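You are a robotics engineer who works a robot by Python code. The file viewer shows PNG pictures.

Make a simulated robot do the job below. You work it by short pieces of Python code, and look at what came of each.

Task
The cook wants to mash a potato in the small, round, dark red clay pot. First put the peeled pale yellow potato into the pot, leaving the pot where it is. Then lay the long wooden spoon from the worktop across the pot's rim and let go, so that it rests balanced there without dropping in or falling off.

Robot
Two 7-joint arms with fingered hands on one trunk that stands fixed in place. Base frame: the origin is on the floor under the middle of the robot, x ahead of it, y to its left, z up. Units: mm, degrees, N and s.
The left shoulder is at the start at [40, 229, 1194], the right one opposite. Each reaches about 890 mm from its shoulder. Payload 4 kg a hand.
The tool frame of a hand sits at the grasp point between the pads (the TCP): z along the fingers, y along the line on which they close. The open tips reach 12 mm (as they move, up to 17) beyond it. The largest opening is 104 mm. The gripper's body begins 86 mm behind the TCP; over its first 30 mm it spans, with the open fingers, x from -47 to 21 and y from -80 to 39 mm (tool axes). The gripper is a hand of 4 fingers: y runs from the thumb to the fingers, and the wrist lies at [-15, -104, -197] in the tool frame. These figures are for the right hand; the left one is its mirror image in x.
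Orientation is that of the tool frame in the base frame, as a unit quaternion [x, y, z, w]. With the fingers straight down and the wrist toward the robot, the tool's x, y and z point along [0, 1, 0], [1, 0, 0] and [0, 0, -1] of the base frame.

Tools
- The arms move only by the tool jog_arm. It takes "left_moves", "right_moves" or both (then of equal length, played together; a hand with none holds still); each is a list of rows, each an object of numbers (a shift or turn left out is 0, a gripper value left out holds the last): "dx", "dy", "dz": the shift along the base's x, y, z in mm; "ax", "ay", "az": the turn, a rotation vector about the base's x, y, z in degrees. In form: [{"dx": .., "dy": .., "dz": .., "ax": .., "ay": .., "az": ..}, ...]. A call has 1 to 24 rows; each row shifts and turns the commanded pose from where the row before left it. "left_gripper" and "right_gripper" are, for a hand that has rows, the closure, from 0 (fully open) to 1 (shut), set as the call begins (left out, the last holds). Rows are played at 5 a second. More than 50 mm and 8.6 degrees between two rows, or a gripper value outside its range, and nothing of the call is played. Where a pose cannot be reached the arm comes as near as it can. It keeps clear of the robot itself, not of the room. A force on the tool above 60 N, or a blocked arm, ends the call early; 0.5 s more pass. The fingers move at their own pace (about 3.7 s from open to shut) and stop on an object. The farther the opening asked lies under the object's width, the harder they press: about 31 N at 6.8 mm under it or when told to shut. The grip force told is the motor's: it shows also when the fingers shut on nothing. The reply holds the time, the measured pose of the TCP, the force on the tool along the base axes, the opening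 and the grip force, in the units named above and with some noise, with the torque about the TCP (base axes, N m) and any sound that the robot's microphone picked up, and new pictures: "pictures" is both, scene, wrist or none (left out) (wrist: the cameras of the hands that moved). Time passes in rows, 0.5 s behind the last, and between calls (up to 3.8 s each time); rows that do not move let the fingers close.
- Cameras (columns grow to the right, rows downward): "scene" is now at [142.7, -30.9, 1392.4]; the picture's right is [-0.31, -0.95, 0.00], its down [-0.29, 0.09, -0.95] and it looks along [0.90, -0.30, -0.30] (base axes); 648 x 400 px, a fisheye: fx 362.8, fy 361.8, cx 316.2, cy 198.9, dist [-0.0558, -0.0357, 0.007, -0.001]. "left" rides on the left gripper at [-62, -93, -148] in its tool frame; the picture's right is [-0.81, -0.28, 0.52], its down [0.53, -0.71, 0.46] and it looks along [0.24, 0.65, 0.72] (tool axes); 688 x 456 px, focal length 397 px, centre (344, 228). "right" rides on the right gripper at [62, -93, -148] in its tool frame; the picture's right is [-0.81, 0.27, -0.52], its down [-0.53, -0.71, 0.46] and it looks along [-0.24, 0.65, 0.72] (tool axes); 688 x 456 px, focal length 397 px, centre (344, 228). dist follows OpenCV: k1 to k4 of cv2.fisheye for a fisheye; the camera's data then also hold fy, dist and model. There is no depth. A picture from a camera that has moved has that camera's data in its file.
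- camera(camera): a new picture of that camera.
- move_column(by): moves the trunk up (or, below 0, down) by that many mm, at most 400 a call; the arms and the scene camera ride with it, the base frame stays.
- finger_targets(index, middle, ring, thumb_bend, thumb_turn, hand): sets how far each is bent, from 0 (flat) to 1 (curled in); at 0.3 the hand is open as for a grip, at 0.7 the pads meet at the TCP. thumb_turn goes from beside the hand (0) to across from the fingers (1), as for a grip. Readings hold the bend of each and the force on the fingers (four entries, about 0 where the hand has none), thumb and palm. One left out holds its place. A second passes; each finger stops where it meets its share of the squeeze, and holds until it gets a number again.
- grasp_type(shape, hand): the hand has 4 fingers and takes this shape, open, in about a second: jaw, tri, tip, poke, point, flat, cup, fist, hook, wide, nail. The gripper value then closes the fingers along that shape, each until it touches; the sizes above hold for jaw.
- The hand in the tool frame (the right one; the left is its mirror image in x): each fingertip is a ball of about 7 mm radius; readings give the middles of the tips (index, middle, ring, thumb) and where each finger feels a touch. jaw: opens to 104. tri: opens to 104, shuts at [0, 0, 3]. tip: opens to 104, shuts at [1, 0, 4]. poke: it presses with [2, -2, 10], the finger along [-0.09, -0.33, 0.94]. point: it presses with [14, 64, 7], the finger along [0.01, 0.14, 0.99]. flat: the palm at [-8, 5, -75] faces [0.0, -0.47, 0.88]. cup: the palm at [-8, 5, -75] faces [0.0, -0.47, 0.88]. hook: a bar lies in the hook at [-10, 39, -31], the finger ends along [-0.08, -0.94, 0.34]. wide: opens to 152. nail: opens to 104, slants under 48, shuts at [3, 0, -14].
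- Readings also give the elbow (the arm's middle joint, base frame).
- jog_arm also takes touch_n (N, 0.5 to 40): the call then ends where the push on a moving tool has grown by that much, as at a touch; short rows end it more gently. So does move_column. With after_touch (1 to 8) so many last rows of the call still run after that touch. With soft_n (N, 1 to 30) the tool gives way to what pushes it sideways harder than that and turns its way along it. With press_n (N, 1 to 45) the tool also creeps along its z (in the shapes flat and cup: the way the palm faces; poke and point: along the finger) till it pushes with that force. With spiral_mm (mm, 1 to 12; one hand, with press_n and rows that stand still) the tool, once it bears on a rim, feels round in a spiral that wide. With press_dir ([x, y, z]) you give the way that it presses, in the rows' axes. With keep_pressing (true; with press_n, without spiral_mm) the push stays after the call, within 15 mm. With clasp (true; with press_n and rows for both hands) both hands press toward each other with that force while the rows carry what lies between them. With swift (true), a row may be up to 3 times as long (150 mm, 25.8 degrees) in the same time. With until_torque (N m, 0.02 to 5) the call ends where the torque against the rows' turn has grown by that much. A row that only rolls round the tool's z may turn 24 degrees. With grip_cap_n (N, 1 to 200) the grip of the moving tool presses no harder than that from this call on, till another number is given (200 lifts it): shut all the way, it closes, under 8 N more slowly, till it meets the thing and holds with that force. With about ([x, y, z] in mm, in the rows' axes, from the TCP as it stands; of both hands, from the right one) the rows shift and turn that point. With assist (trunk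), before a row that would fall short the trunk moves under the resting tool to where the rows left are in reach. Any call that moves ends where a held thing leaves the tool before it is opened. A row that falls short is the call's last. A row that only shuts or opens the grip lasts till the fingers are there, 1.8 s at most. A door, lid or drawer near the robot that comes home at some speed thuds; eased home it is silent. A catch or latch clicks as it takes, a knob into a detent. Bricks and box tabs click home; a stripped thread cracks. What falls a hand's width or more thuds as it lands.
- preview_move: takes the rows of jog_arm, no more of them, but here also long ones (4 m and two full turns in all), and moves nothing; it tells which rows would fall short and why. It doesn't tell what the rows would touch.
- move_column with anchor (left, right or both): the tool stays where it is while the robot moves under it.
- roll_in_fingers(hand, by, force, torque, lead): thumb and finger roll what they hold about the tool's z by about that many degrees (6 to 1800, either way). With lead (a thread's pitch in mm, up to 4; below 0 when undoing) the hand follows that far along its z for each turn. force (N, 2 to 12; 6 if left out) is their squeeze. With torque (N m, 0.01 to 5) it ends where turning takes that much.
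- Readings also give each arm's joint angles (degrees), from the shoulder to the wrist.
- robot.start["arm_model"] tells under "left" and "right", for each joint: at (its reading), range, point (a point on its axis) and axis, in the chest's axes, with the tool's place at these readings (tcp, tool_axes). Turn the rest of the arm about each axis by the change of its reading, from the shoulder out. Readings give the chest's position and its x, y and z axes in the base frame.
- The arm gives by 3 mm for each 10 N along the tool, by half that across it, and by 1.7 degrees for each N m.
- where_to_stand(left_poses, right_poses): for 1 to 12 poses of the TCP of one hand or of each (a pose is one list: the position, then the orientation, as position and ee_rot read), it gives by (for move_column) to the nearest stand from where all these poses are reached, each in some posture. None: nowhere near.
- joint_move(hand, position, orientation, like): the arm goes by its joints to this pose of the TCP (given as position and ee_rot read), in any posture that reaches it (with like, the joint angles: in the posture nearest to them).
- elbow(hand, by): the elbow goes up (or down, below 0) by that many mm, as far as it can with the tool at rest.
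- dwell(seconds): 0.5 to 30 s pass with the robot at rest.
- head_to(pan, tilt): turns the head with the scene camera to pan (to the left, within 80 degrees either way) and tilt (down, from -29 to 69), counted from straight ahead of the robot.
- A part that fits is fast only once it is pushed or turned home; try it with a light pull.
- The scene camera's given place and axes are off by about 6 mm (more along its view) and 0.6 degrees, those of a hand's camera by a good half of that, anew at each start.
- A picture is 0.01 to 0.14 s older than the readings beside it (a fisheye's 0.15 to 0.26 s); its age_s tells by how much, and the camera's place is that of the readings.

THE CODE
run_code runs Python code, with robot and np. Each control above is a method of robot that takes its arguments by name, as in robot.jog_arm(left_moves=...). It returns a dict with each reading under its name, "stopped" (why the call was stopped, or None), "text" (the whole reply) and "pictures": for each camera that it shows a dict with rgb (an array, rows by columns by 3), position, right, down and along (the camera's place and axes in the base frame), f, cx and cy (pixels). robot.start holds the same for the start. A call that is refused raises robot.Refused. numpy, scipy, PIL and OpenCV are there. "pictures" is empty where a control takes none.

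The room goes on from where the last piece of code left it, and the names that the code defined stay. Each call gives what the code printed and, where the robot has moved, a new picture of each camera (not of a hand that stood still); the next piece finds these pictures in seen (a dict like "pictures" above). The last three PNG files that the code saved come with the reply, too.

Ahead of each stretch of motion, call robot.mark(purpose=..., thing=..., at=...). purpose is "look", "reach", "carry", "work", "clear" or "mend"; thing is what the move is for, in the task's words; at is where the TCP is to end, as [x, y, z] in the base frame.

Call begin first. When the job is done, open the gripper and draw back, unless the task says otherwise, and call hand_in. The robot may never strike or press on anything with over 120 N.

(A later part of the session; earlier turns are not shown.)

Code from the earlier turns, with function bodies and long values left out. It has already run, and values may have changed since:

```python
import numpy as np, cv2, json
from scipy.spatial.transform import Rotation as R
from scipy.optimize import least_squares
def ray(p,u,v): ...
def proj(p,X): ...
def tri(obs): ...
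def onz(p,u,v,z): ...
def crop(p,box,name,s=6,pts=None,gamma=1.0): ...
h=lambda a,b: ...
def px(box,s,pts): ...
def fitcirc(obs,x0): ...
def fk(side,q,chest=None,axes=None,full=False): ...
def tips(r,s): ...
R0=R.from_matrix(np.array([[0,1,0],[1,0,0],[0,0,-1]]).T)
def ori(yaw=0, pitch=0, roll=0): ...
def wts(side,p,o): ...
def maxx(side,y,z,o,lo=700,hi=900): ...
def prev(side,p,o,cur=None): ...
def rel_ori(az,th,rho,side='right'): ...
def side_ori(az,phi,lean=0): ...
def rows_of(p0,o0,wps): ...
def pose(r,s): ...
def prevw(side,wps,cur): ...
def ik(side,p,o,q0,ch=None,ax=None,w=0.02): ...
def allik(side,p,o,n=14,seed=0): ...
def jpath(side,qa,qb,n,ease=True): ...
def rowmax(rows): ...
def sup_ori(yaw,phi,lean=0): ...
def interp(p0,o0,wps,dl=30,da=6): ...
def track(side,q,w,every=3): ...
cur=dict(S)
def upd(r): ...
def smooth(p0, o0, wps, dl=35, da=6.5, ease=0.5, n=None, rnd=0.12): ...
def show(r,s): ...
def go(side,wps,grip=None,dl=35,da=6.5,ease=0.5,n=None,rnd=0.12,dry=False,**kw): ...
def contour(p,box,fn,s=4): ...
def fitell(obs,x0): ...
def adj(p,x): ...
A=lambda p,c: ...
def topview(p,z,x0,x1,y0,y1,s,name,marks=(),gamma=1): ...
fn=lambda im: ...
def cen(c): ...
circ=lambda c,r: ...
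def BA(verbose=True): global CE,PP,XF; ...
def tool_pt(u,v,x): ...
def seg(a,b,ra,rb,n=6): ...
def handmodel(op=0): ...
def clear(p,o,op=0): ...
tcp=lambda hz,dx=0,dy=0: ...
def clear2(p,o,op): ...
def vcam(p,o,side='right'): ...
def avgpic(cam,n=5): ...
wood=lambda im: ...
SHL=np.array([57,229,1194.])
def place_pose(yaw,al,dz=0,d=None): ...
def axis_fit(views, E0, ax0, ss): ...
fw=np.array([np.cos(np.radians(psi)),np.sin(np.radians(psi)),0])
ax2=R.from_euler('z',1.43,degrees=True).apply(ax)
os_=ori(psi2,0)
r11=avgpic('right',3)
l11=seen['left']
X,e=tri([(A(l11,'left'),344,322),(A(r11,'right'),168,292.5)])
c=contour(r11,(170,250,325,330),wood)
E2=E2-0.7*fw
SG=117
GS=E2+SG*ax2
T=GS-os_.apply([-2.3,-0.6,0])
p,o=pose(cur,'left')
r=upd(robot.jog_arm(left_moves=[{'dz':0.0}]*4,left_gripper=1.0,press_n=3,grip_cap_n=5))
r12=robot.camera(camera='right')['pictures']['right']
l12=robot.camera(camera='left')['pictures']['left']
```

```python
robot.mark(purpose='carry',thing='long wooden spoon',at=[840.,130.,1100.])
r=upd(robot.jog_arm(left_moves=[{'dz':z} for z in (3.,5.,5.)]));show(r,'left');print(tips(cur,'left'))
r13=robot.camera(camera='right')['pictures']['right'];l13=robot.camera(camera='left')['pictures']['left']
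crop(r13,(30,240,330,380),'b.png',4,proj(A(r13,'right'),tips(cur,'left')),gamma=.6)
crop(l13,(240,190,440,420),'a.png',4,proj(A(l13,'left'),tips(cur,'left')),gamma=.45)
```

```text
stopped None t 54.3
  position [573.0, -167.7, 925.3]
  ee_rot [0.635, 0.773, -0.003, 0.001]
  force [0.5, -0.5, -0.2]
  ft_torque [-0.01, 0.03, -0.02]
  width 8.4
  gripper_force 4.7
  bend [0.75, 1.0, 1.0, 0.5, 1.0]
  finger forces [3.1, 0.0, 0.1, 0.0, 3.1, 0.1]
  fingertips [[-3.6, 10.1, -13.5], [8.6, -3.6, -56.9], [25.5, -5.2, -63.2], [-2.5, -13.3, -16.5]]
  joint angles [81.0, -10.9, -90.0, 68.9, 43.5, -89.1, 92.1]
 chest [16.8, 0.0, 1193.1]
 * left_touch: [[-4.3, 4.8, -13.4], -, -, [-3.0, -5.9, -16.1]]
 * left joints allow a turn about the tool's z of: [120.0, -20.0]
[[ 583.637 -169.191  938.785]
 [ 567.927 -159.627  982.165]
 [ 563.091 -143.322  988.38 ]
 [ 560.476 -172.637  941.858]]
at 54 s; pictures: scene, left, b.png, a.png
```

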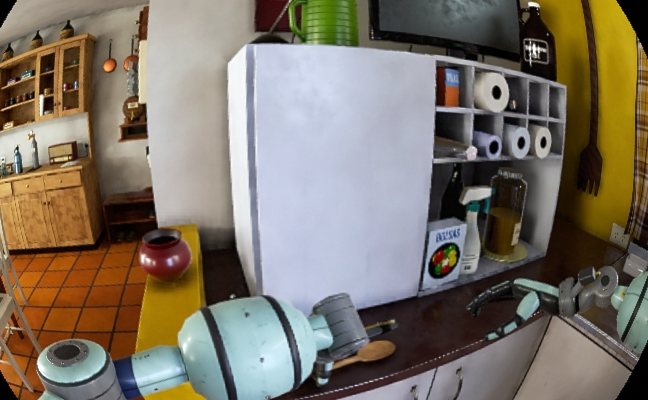

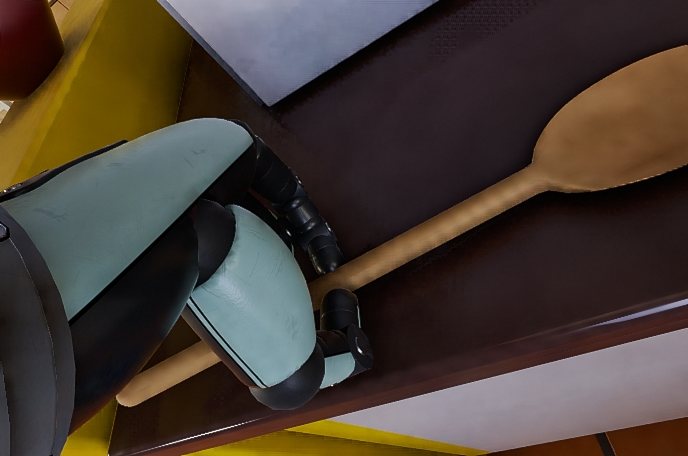

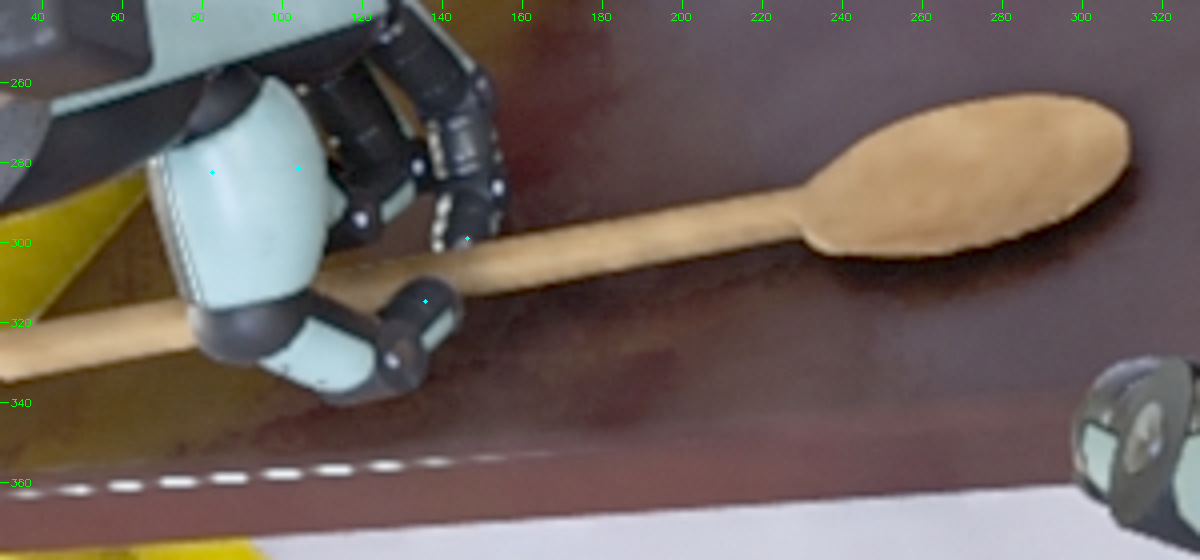

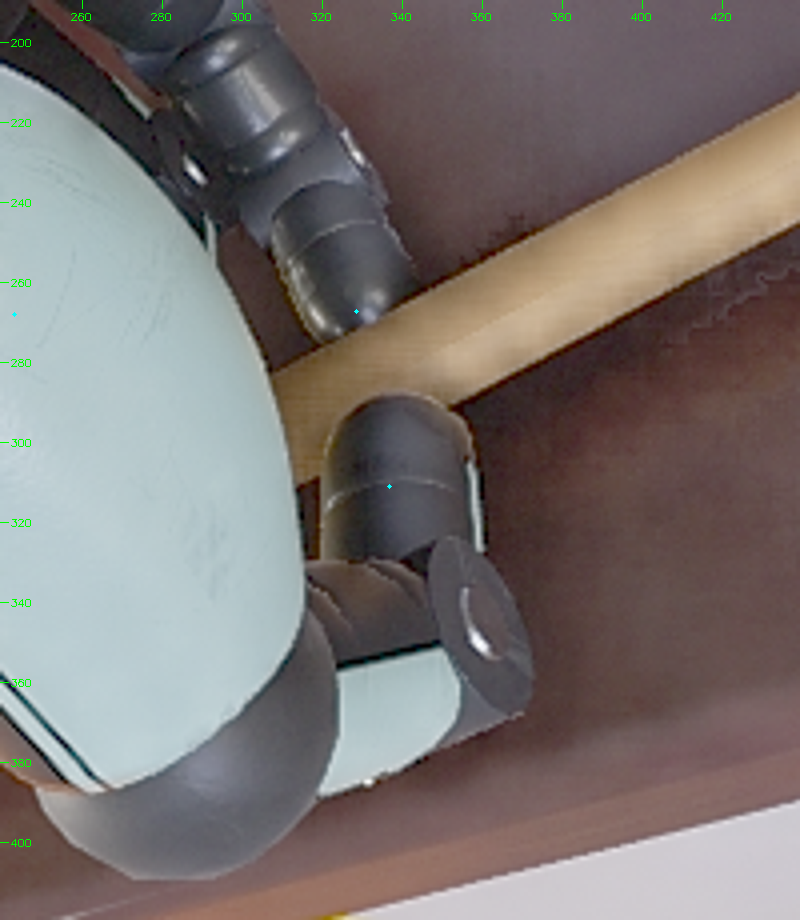

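```python
robot.mark(purpose='mend',thing='long wooden spoon',at=[float(x) for x in pose(cur,'left')[0]])
r=upd(robot.jog_arm(left_moves=[{'dz':0.0}],left_gripper=1.0,grip_cap_n=9));show(r,'left')
if not r['stopped'] and r['left_width']>5:
    r=upd(robot.finger_targets(ring=0.88,hand='left'));show(r,'left')
r14=robot.camera(camera='right')['pictures']['right'];l14=robot.camera(camera='left')['pictures']['left']
crop(r14,(20,240,200,360),'b.png',7,proj(A(r14,'right'),tips(cur,'left')),gamma=.55)
crop(l14,(240,190,440,420),'a.png',4,proj(A(l14,'left'),tips(cur,'left')),gamma=.45)
```

```text
stopped None t 55.0
  position [573.0, -167.6, 925.1]
  ee_rot [0.634, 0.773, -0.004, 0.001]
  force [0.1, 0.4, 0.0]
  ft_torque [-0.01, -0.01, -0.02]
  width 7.0
  gripper_force 8.8
  bend [0.75, 1.0, 1.0, 0.5, 1.0]
  finger forces [7.2, 0.1, 0.1, 0.0, 7.2, 0.0]
  fingertips [[-4.0, 9.4, -14.0], [9.7, -2.5, -58.1], [24.3, -3.2, -65.0], [-3.4, -12.0, -16.4]]
  joint angles [81.0, -10.9, -90.0, 68.9, 43.5, -89.1, 92.1]
 chest [16.8, 0.1, 1193.1]
 * left_mean force: [0.12, -0.01, -0.07]
 * left_touch: [[-3.6, 4.9, -14.2], -, -, [-3.6, -7.1, -15.9]]
 * right_mean force: [-0.05, 0.02, 0.05]
 * left joints allow a turn about the tool's z of: [120.0, -20.0]
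stopped None t 55.9
  position [572.9, -167.7, 925.1]
  ee_rot [0.635, 0.773, -0.003, 0.001]
  force [-0.1, -0.1, -0.4]
  ft_torque [0.01, 0.02, 0.02]
  width 6.7
  gripper_force 7.8
  bend [0.75, 1.0, 0.97, 0.5, 1.0]
  finger forces [7.9, 0.0, 0.1, 0.0, 8.1, 0.1]
  fingertips [[-3.0, 9.2, -12.8], [8.6, -1.6, -59.0], [24.9, -6.9, -57.8], [-3.4, -12.0, -16.4]]
  joint angles [81.0, -10.9, -90.0, 68.9, 43.5, -89.1, 92.1]
 chest [16.7, 0.1, 1193.1]
 * left_mean force: [0.03, -0.18, -0.61]
 * left_touch: [[-2.6, 4.4, -13.9], -, -, [-2.9, -7.2, -15.0]]
 * right_mean force: [-0.12, 0.24, 0.23]
at 56 s; pictures: scene, b.png, a.png
```

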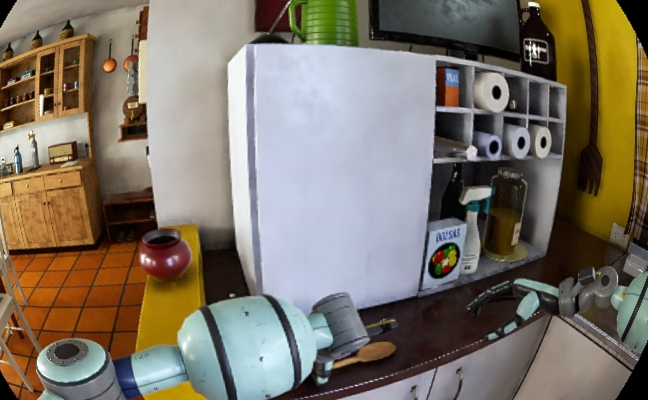

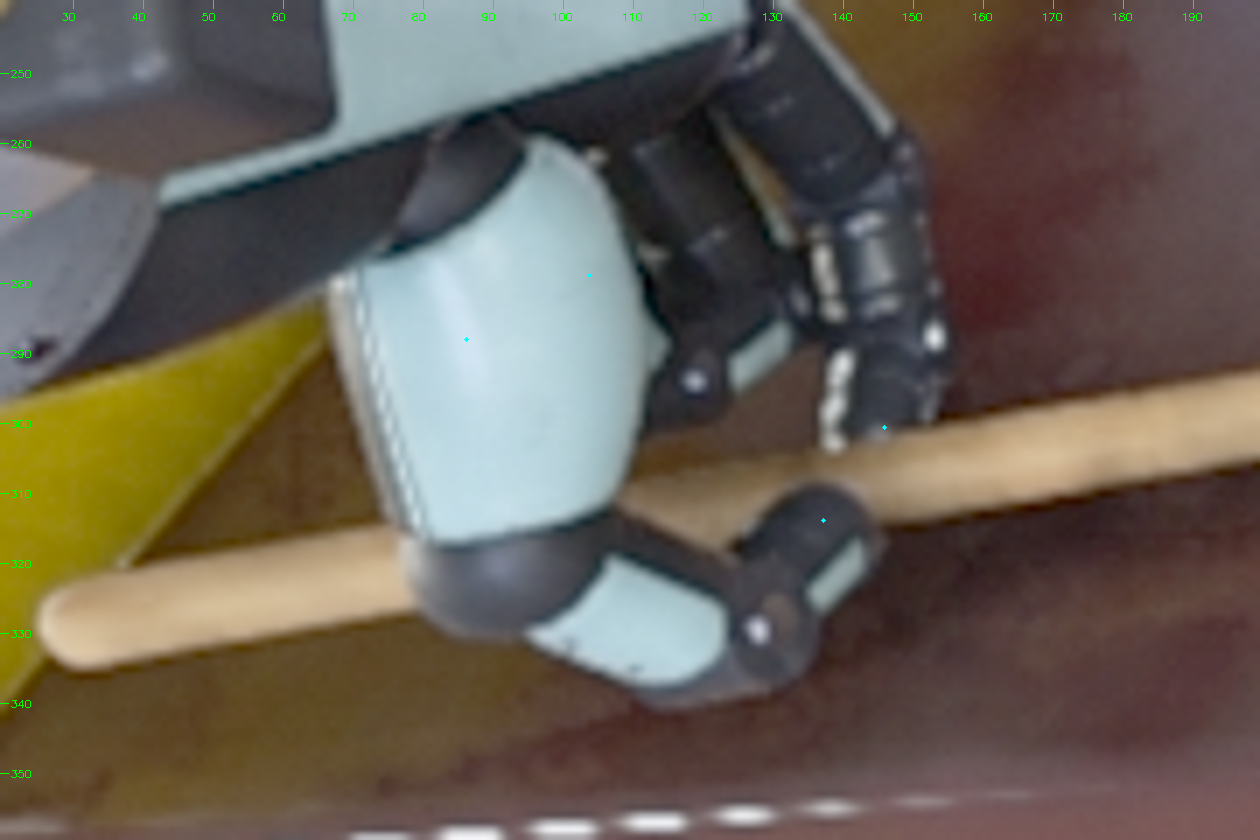

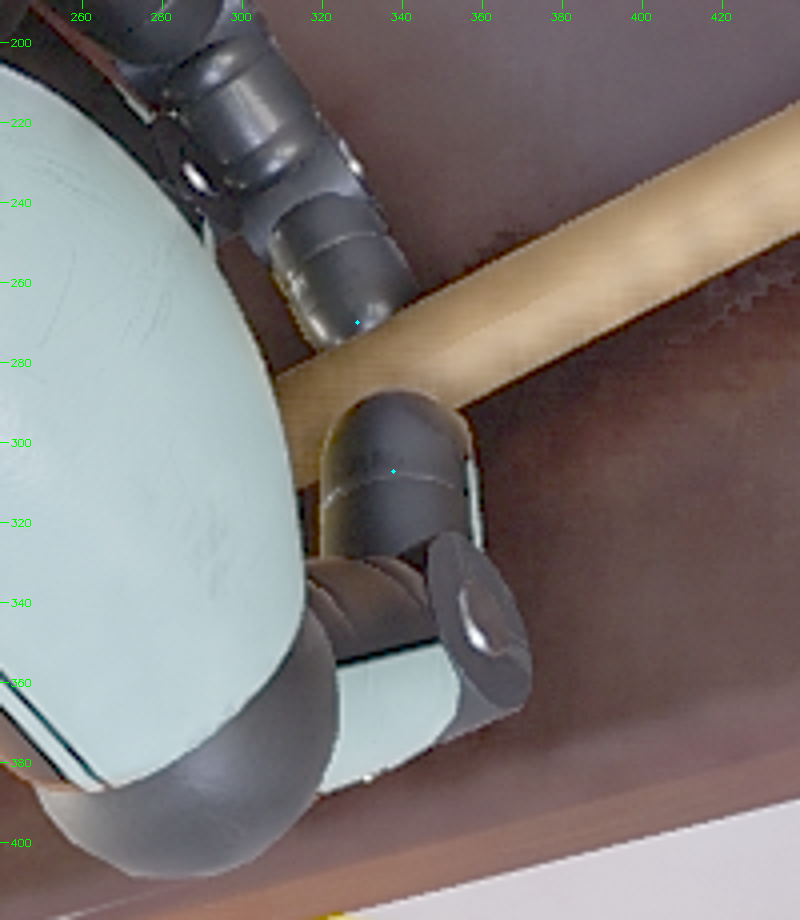

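```python
PIN=np.array([-3.3,-1.2,-14.5])
def move_pin(dp,rot,n,**kw):
    p,o=pose(cur,'left');c0=p+o.apply(PIN);w=[]
    for i in range(1,n+1):
        s=i/n;s=0.5*s+0.5*(3*s*s-2*s**3);oi=R.from_rotvec(np.radians(rot)*s)*o
        w.append((c0+np.array(dp)*s-oi.apply(PIN),oi))
    r=upd(robot.jog_arm(left_moves=rows_of(p,o,w),**kw));show(r,'left');return r
fw=pose(cur,'left')[1].apply([0,1,0])
print(R.from_rotvec(np.radians(-10*fw)).apply(ax2))
r=move_pin([0,0,4],-10*fw,6)
r15=robot.camera(camera='right')['pictures']['right'];l15=robot.camera(camera='left')['pictures']['left']
crop(r15,(10,220,330,360),'b.png',4,proj(A(r15,'right'),tips(cur,'left')),gamma=.55)
crop(l15,(240,190,440,420),'a.png',4,proj(A(l15,'left'),tips(cur,'left')),gamma=.45)
```

```text
[ 0.186 -0.966  0.178]
stopped None t 57.5
  position [574.5, -168.4, 927.4]
  ee_rot [0.632, 0.77, -0.058, 0.069]
  force [-0.6, -0.1, -0.1]
  ft_torque [-0.02, 0.02, -0.02]
  width 6.7
  gripper_force 7.3
  bend [0.75, 1.0, 0.97, 0.5, 1.0]
  finger forces [7.9, 0.0, 0.0, 0.0, 7.9, 0.0]
  fingertips [[-3.0, 9.2, -12.8], [8.6, -1.6, -59.0], [24.9, -6.9, -57.8], [-3.4, -12.0, -16.4]]
  joint angles [78.6, -5.0, -87.6, 77.3, 39.9, -84.1, 98.4]
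 chest [16.7, 0.1, 1193.1]
 * left_touch: [[-2.7, 5.0, -13.4], -, -, [-3.1, -6.9, -14.8]]
 * left joints allow a turn about the tool's z of: [130.0, -40.0]
at 58 s; pictures: scene, left, b.png, a.png
```

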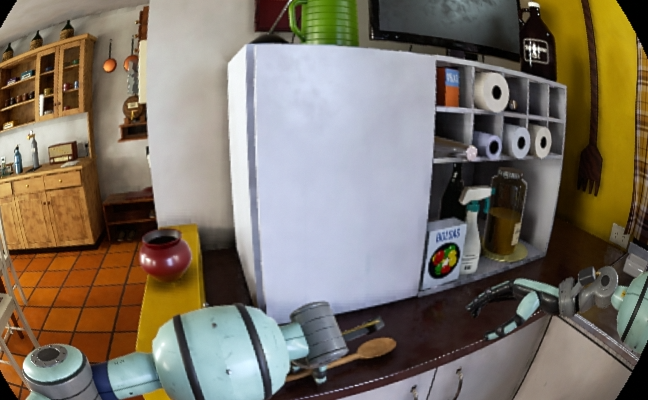

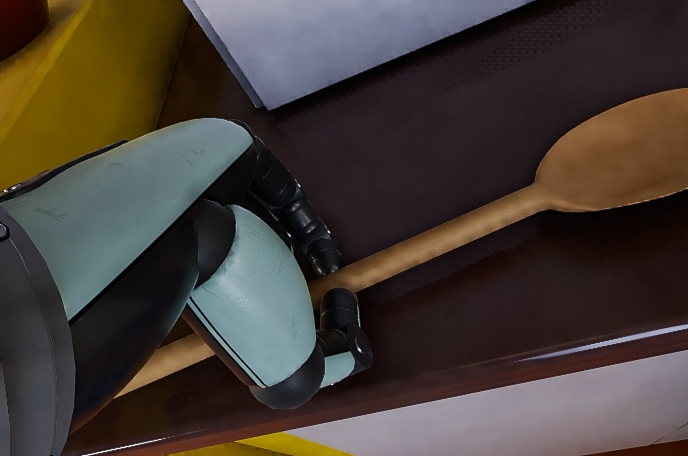

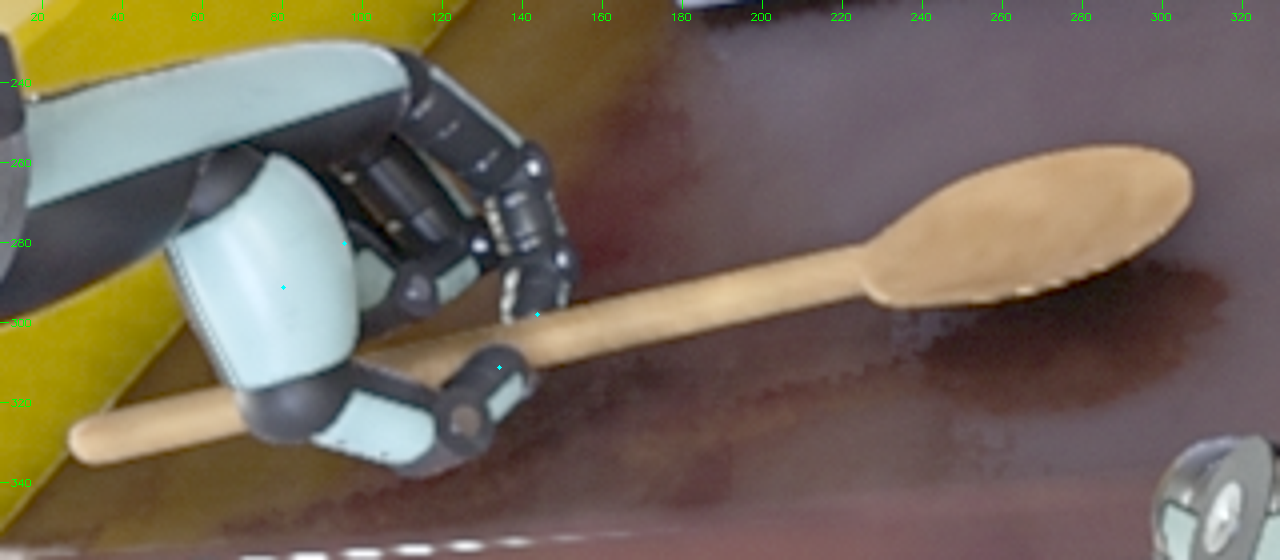

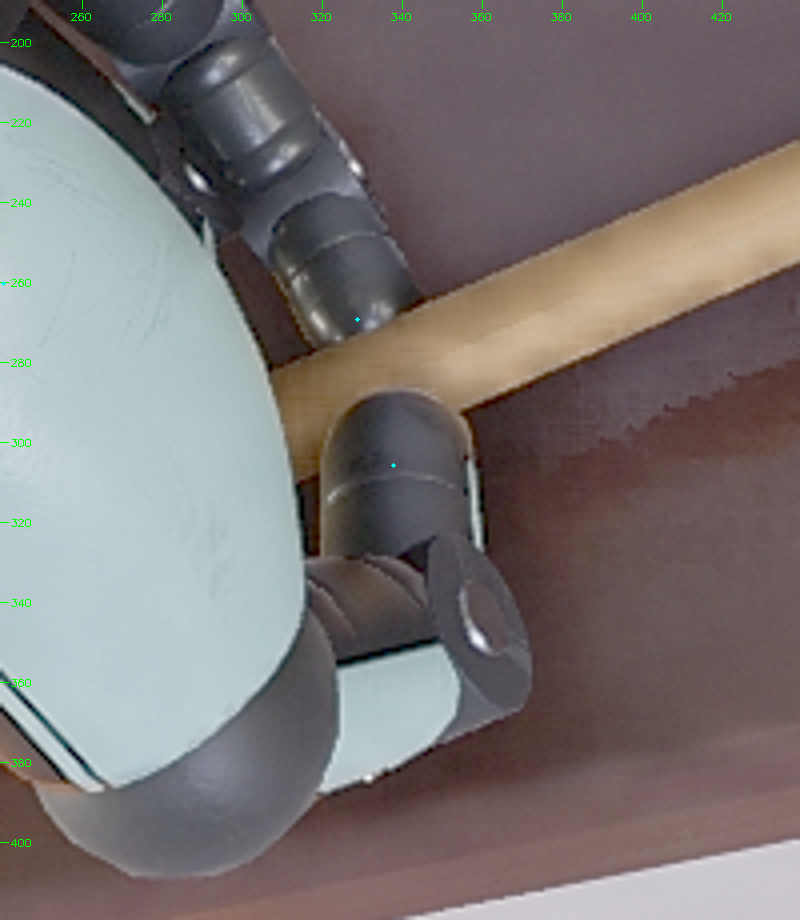

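```python
r16=robot.camera(camera='right')['pictures']['right'];l16=robot.camera(camera='left')['pictures']['left']
woodL=lambda im:(im[...,0]-im[...,2]>20)&(im[...,1]>32)
def midline(p,xs,fn,y0,y1):
    pts=[]
    for x in xs:
        col=cv2.resize(p['rgb'][y0:y1,x-1:x+2].astype(np.float32),(1,(y1-y0)*8),interpolation=cv2.INTER_LINEAR)[:,0]
        m=fn(col);idx=np.flatnonzero(m)
        if len(idx)<8: continue
        runs=np.split(idx,np.flatnonzero(np.diff(idx)>1)+1);g=max(runs,key=len)
        pts.append((x,y0+((g[0]+g[-1])/2+.5)/8-.5))
    return np.array(pts)
for nm,p in (('12',l12),('13',l13),('14',l14),('15',l15),('seen',seen['left']),('16',l16)):
    m=midline(p,range(370,510,10),woodL,120,300);k=np.polyfit(m[:,0],m[:,1],1);print(nm,np.degrees(np.arctan(k[0])),np.polyval(k,335))
def plane(cam,pts):
    D=np.array([ray(cam,*q)[1] for q in pts]);n=np.linalg.svd(D)[2][-1];return n,n@cam['position']
def line2(a,b,near):
    d=np.cross(a[0],b[0]);d/=np.linalg.norm(d);d*=-np.sign(d[1])
    X=np.linalg.solve(np.array([a[0],b[0],d]),[a[1],b[1],d@near]);return X,d
p,o=pose(cur,'left')
X,d=line2(plane(A(l16,'left'),midline(l16,range(370,510,10),woodL,120,300)),plane(A(r16,'right'),midline(r16,list(range(38,62,6))+list(range(152,218,6)),wood,270,345)),p+o.apply(PIN))
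print(X,d,o.inv().apply(X-p),o.inv().apply(d))
crop(r16,(10,220,330,360),'b.png',4,gamma=.55)
```

```text
12 -31.670253404223562 283.81456043956064
13 -27.97456376944192 284.4488324175825
14 -27.596958705896725 285.5934065934068
15 -23.76333989424336 285.69402472527497
seen -23.791021859732812 285.7517170329673
16 -23.75279128413621 285.6363324175826
[ 565.88  -182.344  956.99 ] [ 0.428 -0.774 -0.467] [-17.11  -11.233 -26.932] [-0.745  0.27   0.61 ]
at 58 s; pictures: b.png
```

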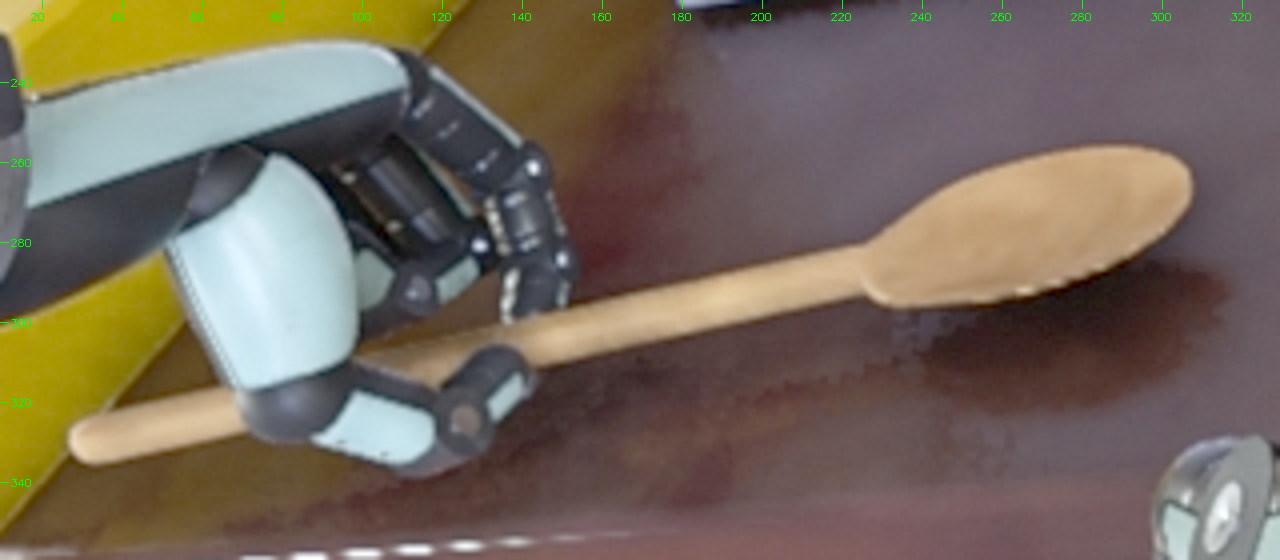

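```python
def tool_pt2(cam,p,o,u,v,x):
    oo,d=ray(cam,u,v);oo=o.inv().apply(oo-p);d=o.inv().apply(d);return oo+d*(x-oo[0])/d[0]
cam=A(r16,'right')
for x in (0,3,6): print('mid PIP',tool_pt2(cam,p,o,129.5,280.5,x),'mid DIP',tool_pt2(cam,p,o,113.5,292.5,x))
print('ring PIP?',tool_pt2(cam,p,o,103,290,26))
crop(r16,(70,255,170,345),'b.png',10,gamma=.5)
crop(l16,(480,70,688,240),'a.png',5,gamma=.6)
X,e=tri([(A(l16,'left'),542,196),(cam,225.3,287.2)]);print('neck',X,e,o.inv().apply(X-p),p+o.apply(PIN))
```

```text
mid PIP [  0.     17.501 -33.768] mid DIP [  0.     -7.357 -42.477]
mid PIP [  3.     20.742 -32.04 ] mid DIP [  3.     -4.373 -40.838]
mid PIP [  6.     23.983 -30.312] mid DIP [  6.     -1.388 -39.2  ]
ring PIP? [ 26.     12.342 -39.216]
neck [ 586.24  -260.791  941.869] [1.2, 1.2] [-93.994  -6.512   2.455] [ 573.479 -169.259  942.259]
at 58 s; pictures: b.png, a.png
```

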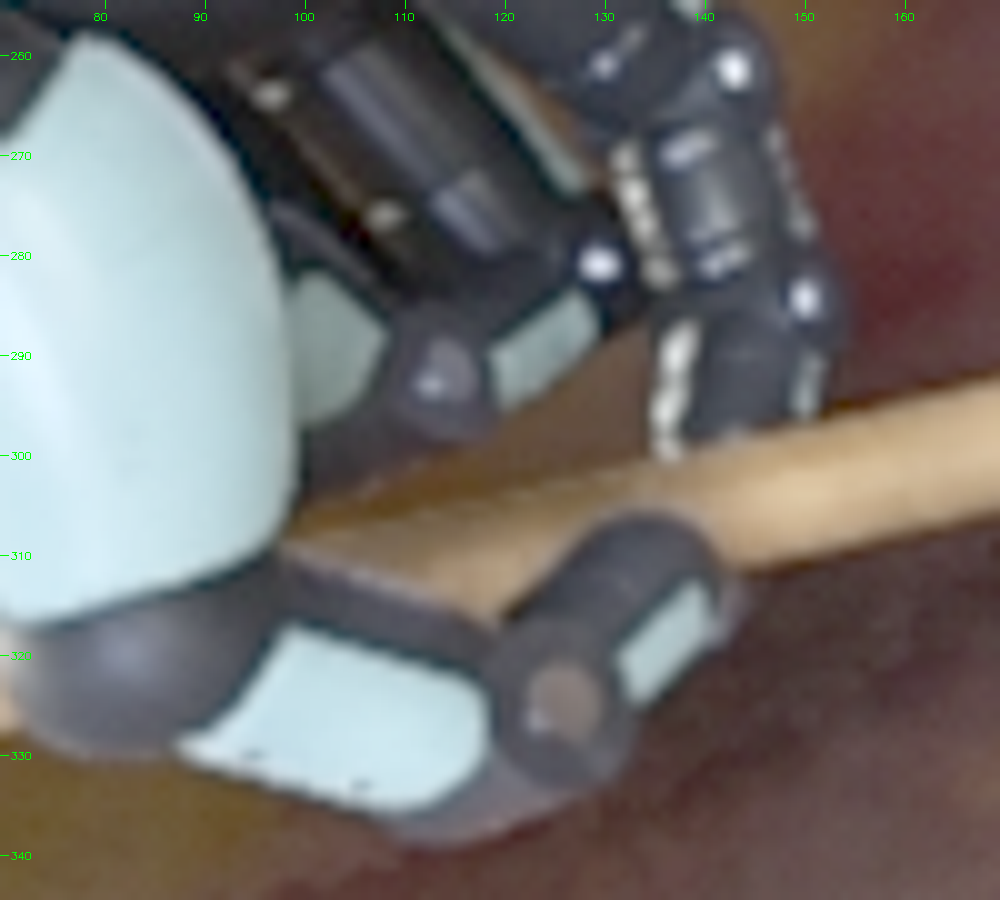

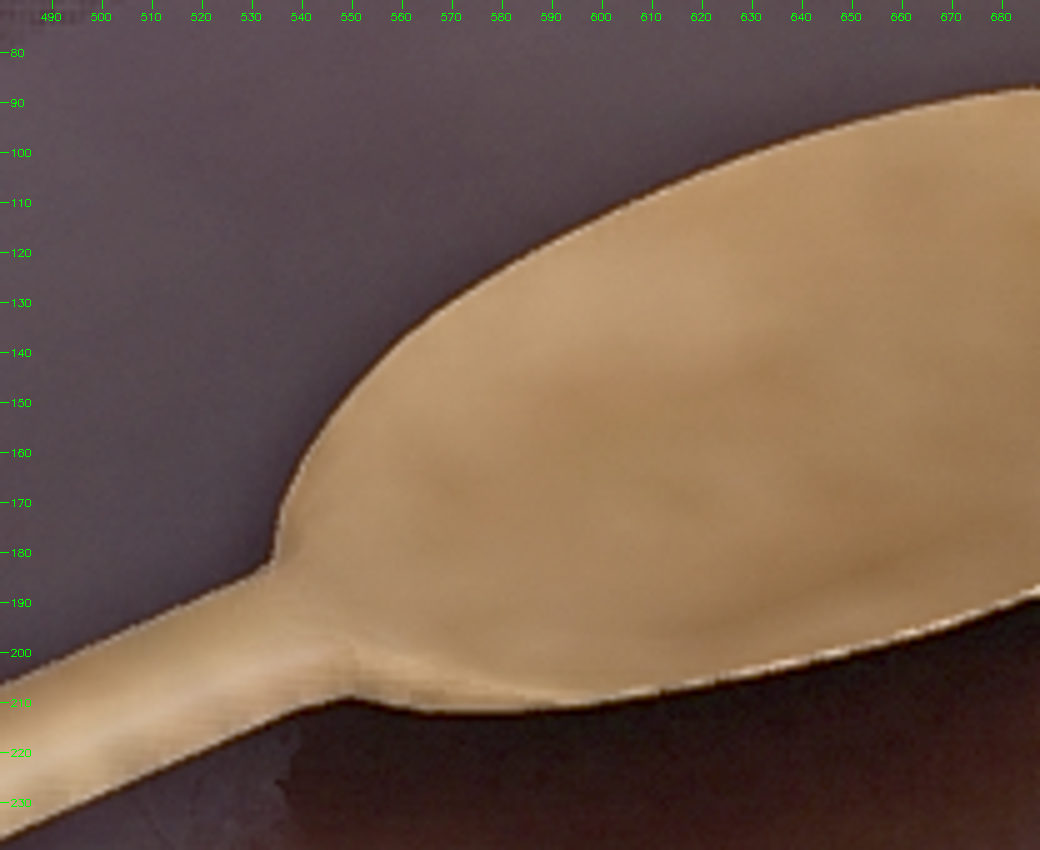

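```python
def spoon_angle(l):
    m=midline(l,range(370,500,10),woodL,150,310);k=np.polyfit(m[:,0],m[:,1],1);return np.degrees(np.arctan(k[0])),np.polyval(k,335)
SD=o.inv().apply(X-p)-PIN;print(np.linalg.norm(SD));SD/=np.linalg.norm(SD)
def spoon_ori(yaw,al,tilt=0):
    # hand attitude for a spoon that points along azimuth yaw-90, bowl raised by tilt
    y=np.array([0,1.,0]);y=y-(y@SD)*SD;y/=np.linalg.norm(y);Tm=np.c_[-SD,y,np.cross(-SD,y)]
    B=R.from_euler('z',yaw,degrees=True)*R.from_euler('x',-tilt,degrees=True)*R.from_euler('y',-al,degrees=True)*R0
    return B*R.from_matrix(Tm.T)
def pin_pose(c,o): return np.array(c,float)-o.apply(PIN),o
def place2(yaw,al,dz,d=53,tilt=0):
    o=spoon_ori(yaw,al,tilt);return pin_pose(np.array([PP[0],PP[1],PP[2]+7+dz])-d*o.apply(SD),o)
for al in (10,12,14,16):
    print(al,min((round(np.linalg.norm(place2(y,al,28)[0]+spoon_ori(y,al).apply([15,-104,-197])-SHL),1),y) for y in range(0,50)))
robot.mark(purpose='carry',thing='long wooden spoon',at=[float(x) for x in place2(25,14,0)[0]])
r=move_pin([0,0,55],np.zeros(3),7)
l17=robot.camera(camera='left')['pictures']['left'];print(spoon_angle(l16),spoon_angle(l17))
p,o=pose(cur,'left')
wps=[pin_pose([575,-150,1065],o),pin_pose([625,115,1140],spoon_ori(20,9)),place2(25,14,28)]
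w=go('left',wps,dry=True,n=24,ease=0.7,rnd=0.1)
for p_,o_ in w[1::2]:
    c=p_+o_.apply(PIN);d=o_.apply(SD);print(np.round(c),np.round(c-125*d),np.round(c+180*d))
```

```text
92.4178593116848
10 (np.float64(657.7), 25)
12 (np.float64(652.7), 24)
14 (np.float64(647.8), 23)
16 (np.float64(643.0), 22)
stopped None t 59.2
  position [575.3, -168.6, 981.5]
  ee_rot [0.632, 0.77, -0.058, 0.068]
  force [0.2, 0.6, -0.8]
  ft_torque [0.06, -0.01, -0.02]
  width 6.7
  gripper_force 7.6
  bend [0.75, 1.0, 0.97, 0.5, 1.0]
  finger forces [8.0, 0.0, 0.0, 0.0, 8.0, 0.0]
  fingertips [[-3.0, 9.2, -12.8], [8.6, -1.6, -59.0], [24.9, -6.9, -57.8], [-3.4, -12.0, -16.4]]
  joint angles [83.5, -5.0, -84.2, 78.7, 44.1, -88.1, 96.7]
 chest [16.7, 0.1, 1192.6]
 * left_touch: [[-2.6, 4.5, -13.6], -, -, [-3.1, -6.6, -15.4]]
 * left joints allow a turn about the tool's z of: [130.0, -40.0]
(np.float64(-23.75971400236593), np.float64(285.6471497252748)) (np.float64(-23.734986628136788), np.float64(285.72321428571433))
24 rows [ 31.8   1.7 537.7  22.2]
every row is in reach
left fingertips at the last pose, as now bent (base frame): [[845.0, 129.0, 1142.0], [816.0, 138.0, 1181.0], [807.0, 150.0, 1176.0], [826.0, 120.0, 1140.0]]
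[ 575. -163. 1017.] [ 557.  -40. 1018.] [ 599. -342. 1016.]
[ 576. -147. 1045.] [ 558.  -24. 1046.] [ 603. -325. 1044.]
[ 581. -116. 1071.] [ 561.    7. 1072.] [ 611. -294. 1070.]
[ 591.  -67. 1088.] [ 565.   55. 1089.] [ 627. -243. 1087.]
[ 601.  -10. 1105.] [ 570.  111. 1105.] [ 646. -185. 1103.]
[ 613.   49. 1121.] [ 576.  169. 1122.] [ 665. -123. 1121.]
[ 634.   97. 1135.] [ 593.  215. 1135.] [ 694.  -72. 1135.]
[ 679.  117. 1140.] [ 634.  234. 1140.] [ 744.  -50. 1140.]
[ 733.  120. 1140.] [ 685.  236. 1140.] [ 802.  -46. 1140.]
[ 780.  122. 1140.] [ 730.  237. 1140.] [ 852.  -42. 1140.]
[ 815.  124. 1140.] [ 763.  238. 1140.] [ 890.  -40. 1140.]
[ 837.  125. 1140.] [ 784.  238. 1140.] [ 913.  -38. 1140.]
at 59 s; pictures: scene, left
```

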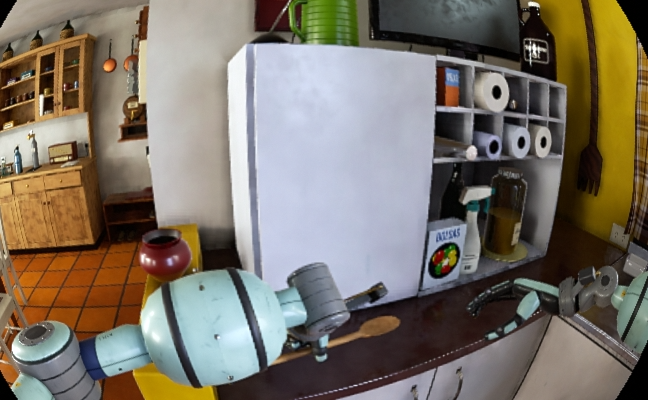

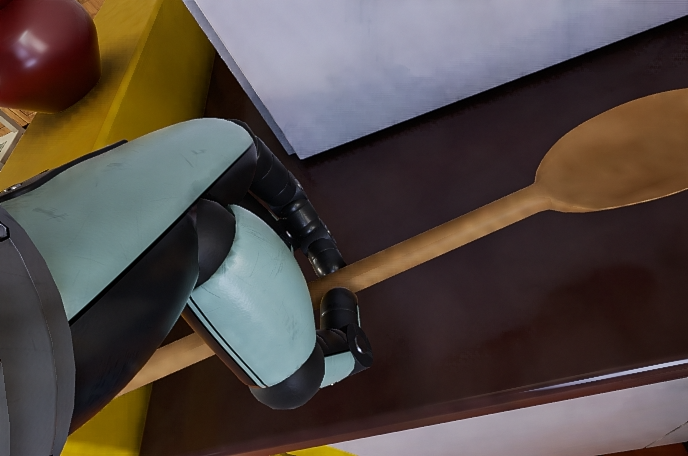

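```python
wps=[pin_pose([575,-150,1065],o),pin_pose([625,115,1140],spoon_ori(20,9)),place2(24,14.5,28)]
r=go('left',wps,n=24,ease=0.8,rnd=0.1)
r18=avgpic('right',3);l18=robot.camera(camera='left')['pictures']['left'];s18=robot.camera(camera='scene')['pictures']['scene']
p,o=pose(cur,'left');c=p+o.apply(PIN);d=o.apply(SD);print(c,d)
line=np.array([c+s*d for s in (-124,-60,0,53,92,178)])
crop(r18,(0,30,160,170),'b.png',7,proj(A(r18,'right'),line),gamma=.7)
crop(l18,(280,80,688,400),'a.png',3,np.r_[proj(A(l18,'left'),line),proj(A(l18,'left'),circ(PP[:3],PP[3]))],gamma=.5)
crop(s18,(60,170,240,300),'c.png',6,proj(A(s18,'scene'),line),gamma=.7)
```

```text
24 rows [ 33.    1.8 538.6  21.9]
stopped None t 64.5
  position [839.1, 128.9, 1127.3]
  ee_rot [0.524, 0.837, 0.057, 0.148]
  force [0.0, -0.4, 0.5]
  ft_torque [0.04, 0.04, 0.02]
  width 6.6
  gripper_force 8.1
  bend [0.75, 1.0, 0.97, 0.5, 1.0]
  finger forces [7.7, 0.0, 0.1, 0.0, 7.9, 0.0]
  fingertips [[-3.0, 9.2, -12.8], [8.6, -1.6, -59.0], [24.9, -6.9, -57.8], [-3.4, -12.0, -16.4]]
  joint angles [95.5, 6.3, -78.0, 36.8, 43.4, -65.2, 65.1]
 chest [15.6, 0.7, 1193.0]
 * left_touch: [[-2.4, 4.4, -13.9], -, -, [-3.0, -7.1, -15.0]]
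 * left joints allow a turn about the tool's z of: [50.0, 0.0]
[ 834.955  126.282 1141.391] [ 0.407 -0.914 -0.004]
at 64 s; pictures: scene, left, b.png, a.png, c.png
```

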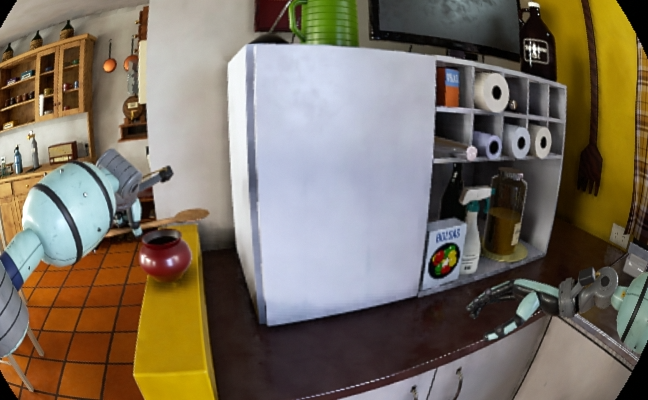

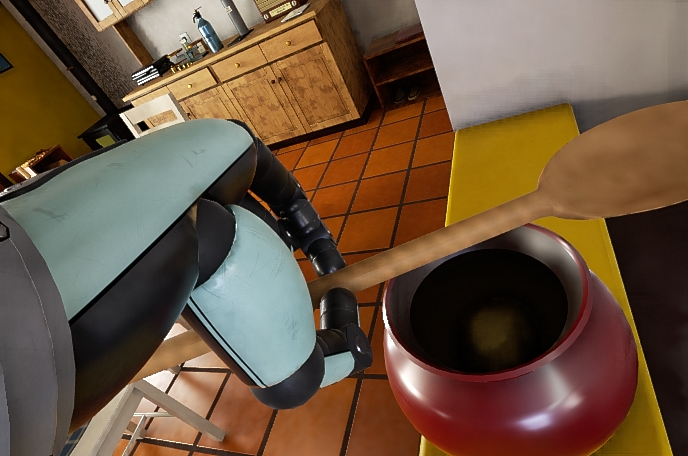

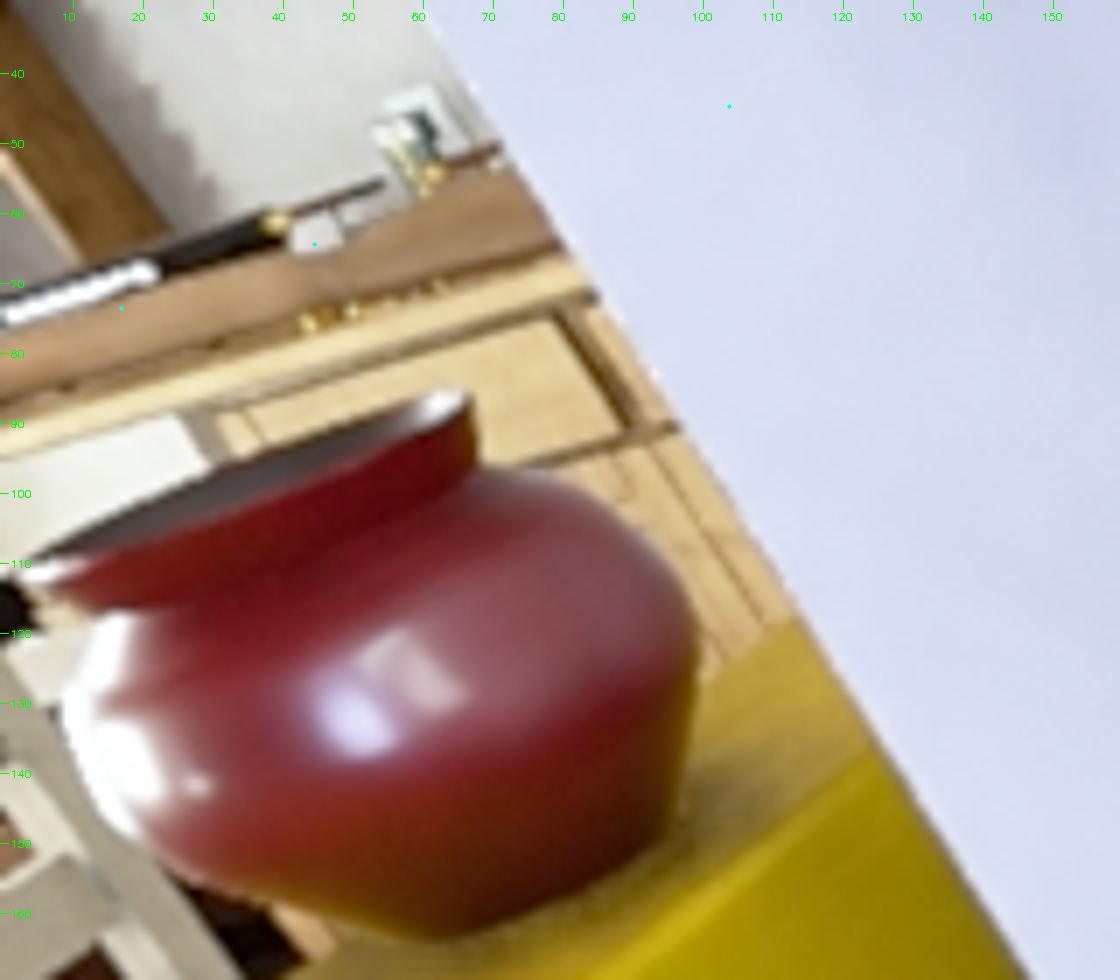

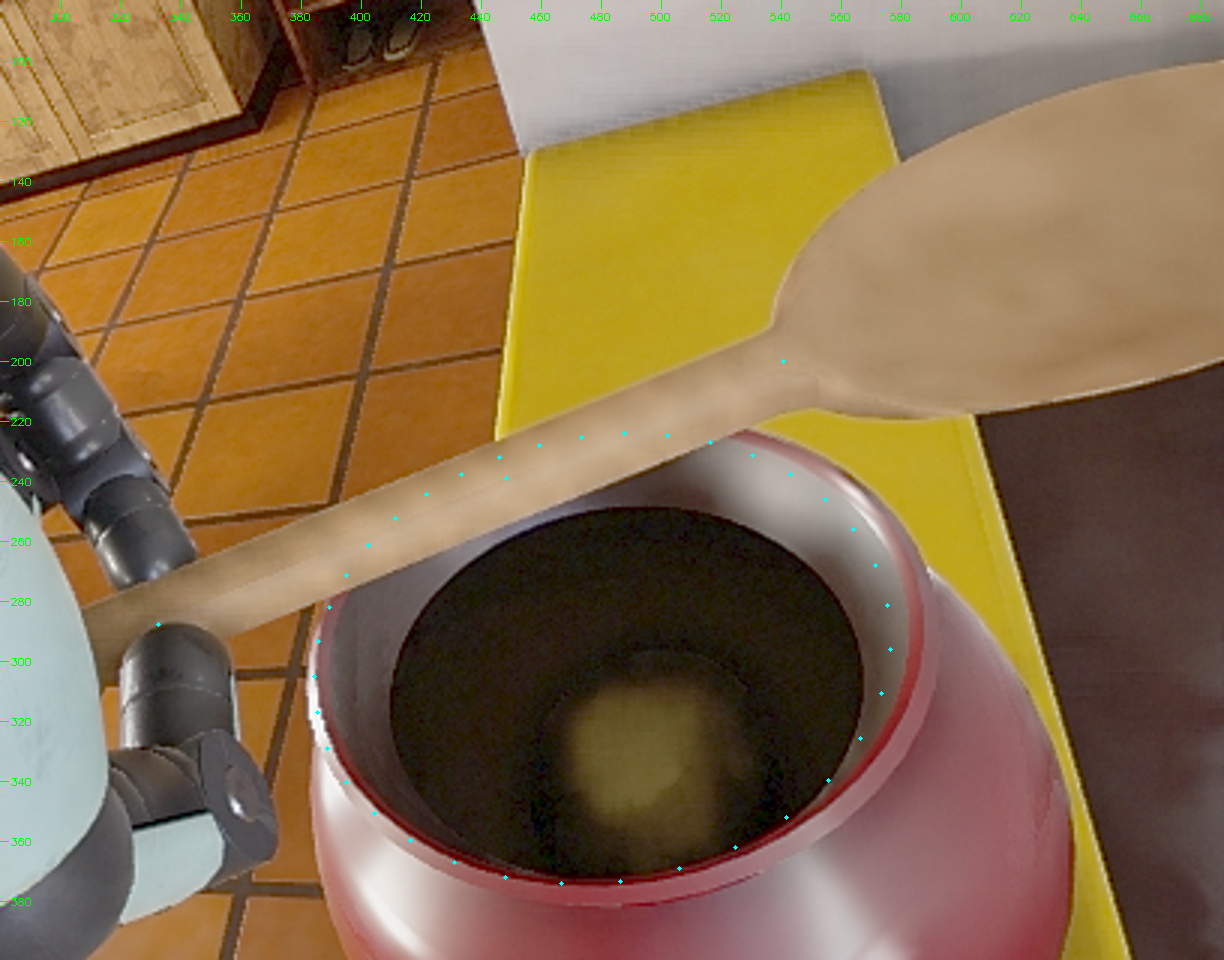

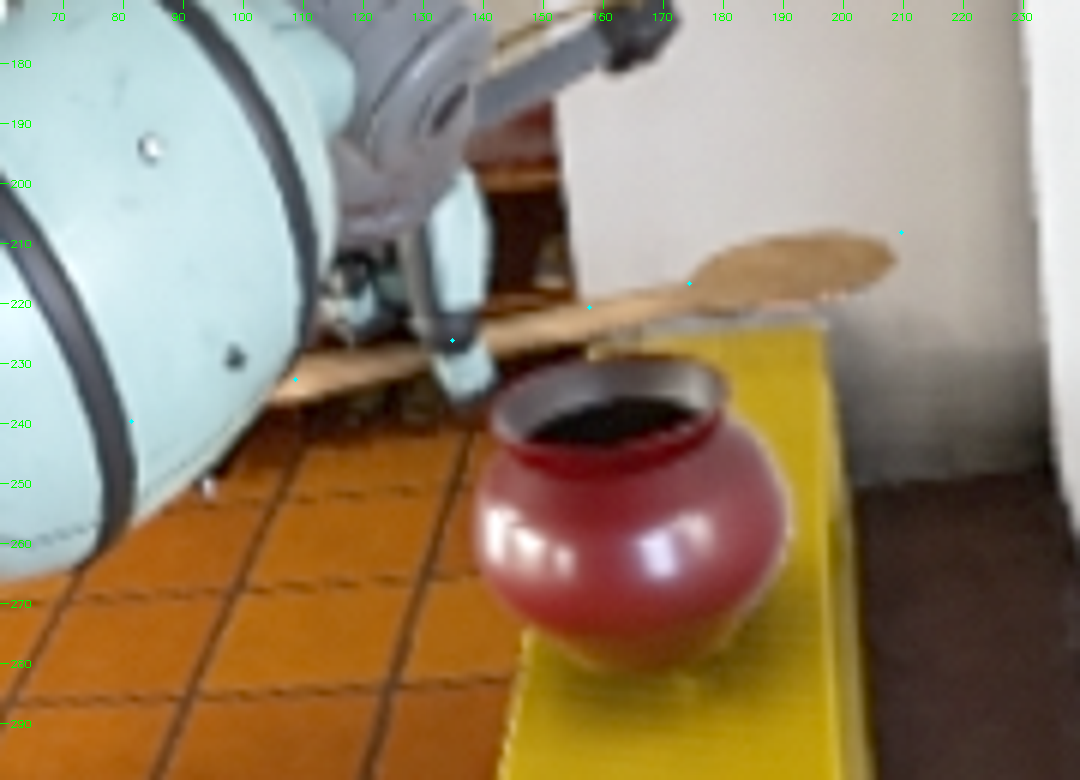

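```python
cam=A(l18,'left')
lip=px((280,80),3,[(742,436),(800,458),(850,496),(888,550),(907,610),(908,660),(885,730),(835,795),(760,847),(670,875),(580,881),(490,865),(410,825),(355,765),(329,700),(328,650),(340,605)])
nk=px((280,80),3,[(391,710),(405,640),(450,578),(530,528),(640,506),(730,520),(805,560),(850,620),(863,680),(402,770)])
def fitrim(cam,pts,z):
    P=np.array([onz(cam,*q,z) for q in pts]);s=least_squares(lambda x:np.hypot(P[:,0]-x[0],P[:,1]-x[1])-x[2],[860,77,43]);return s.x,np.std(s.fun)
for z in (1102,1105,1108,1111): print(z,fitrim(cam,lip,z),fitrim(cam,nk,z-14))
print(spoon_angle(l17),spoon_angle(l18))
print('neck',tri([(cam,544,202.5),(A(s18,'scene'),175,218.7)]),tri([(cam,544,202.5),(A(r18,'right'),46,70)]),c+92.4*d)
print('rim centre from side',tri([(A(r18,'right'),35.5,99),(cam,*proj(cam,np.r_[fitrim(cam,lip,1107)[0][:2],1107])[0])]))
print(proj(cam,tips(cur,'left')),proj(cam,c))
```

```text
1102 (array([862.95 ,  75.361,  44.161]), np.float64(0.37418680313279834)) (array([863.089,  75.549,  37.299]), np.float64(0.15522177091291023))
1105 (array([860.505,  74.658,  43.298]), np.float64(0.3668725797596085)) (array([860.845,  74.902,  36.631]), np.float64(0.15244128713963762))
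1108 (array([858.06 ,  73.955,  42.435]), np.float64(0.359558356386442)) (array([858.602,  74.254,  35.963]), np.float64(0.14966080336636076))
1111 (array([855.615,  73.252,  41.572]), np.float64(0.35224413301327556)) (array([856.359,  73.606,  35.295]), np.float64(0.1468803195930662))
(np.float64(-23.734986628136788), np.float64(285.72321428571433)) (np.float64(-29.997875211552), np.float64(281.1031936813186))
neck (array([ 877.684,   41.7  , 1134.74 ]), [0.4, 0.4]) (array([ 872.738,   42.819, 1135.871]), [2.9, 2.9]) [ 872.523   41.865 1141.004]
rim centre from side (array([ 857.937,   75.917, 1104.986]), [2.5, 2.5])
[[327.894 270.625]
 [238.396 261.981]
 [208.607 297.861]
 [336.796 307.252]] [[332.324 287.65 ]]
at 64 s; pictures: none, as the robot has not moved
```

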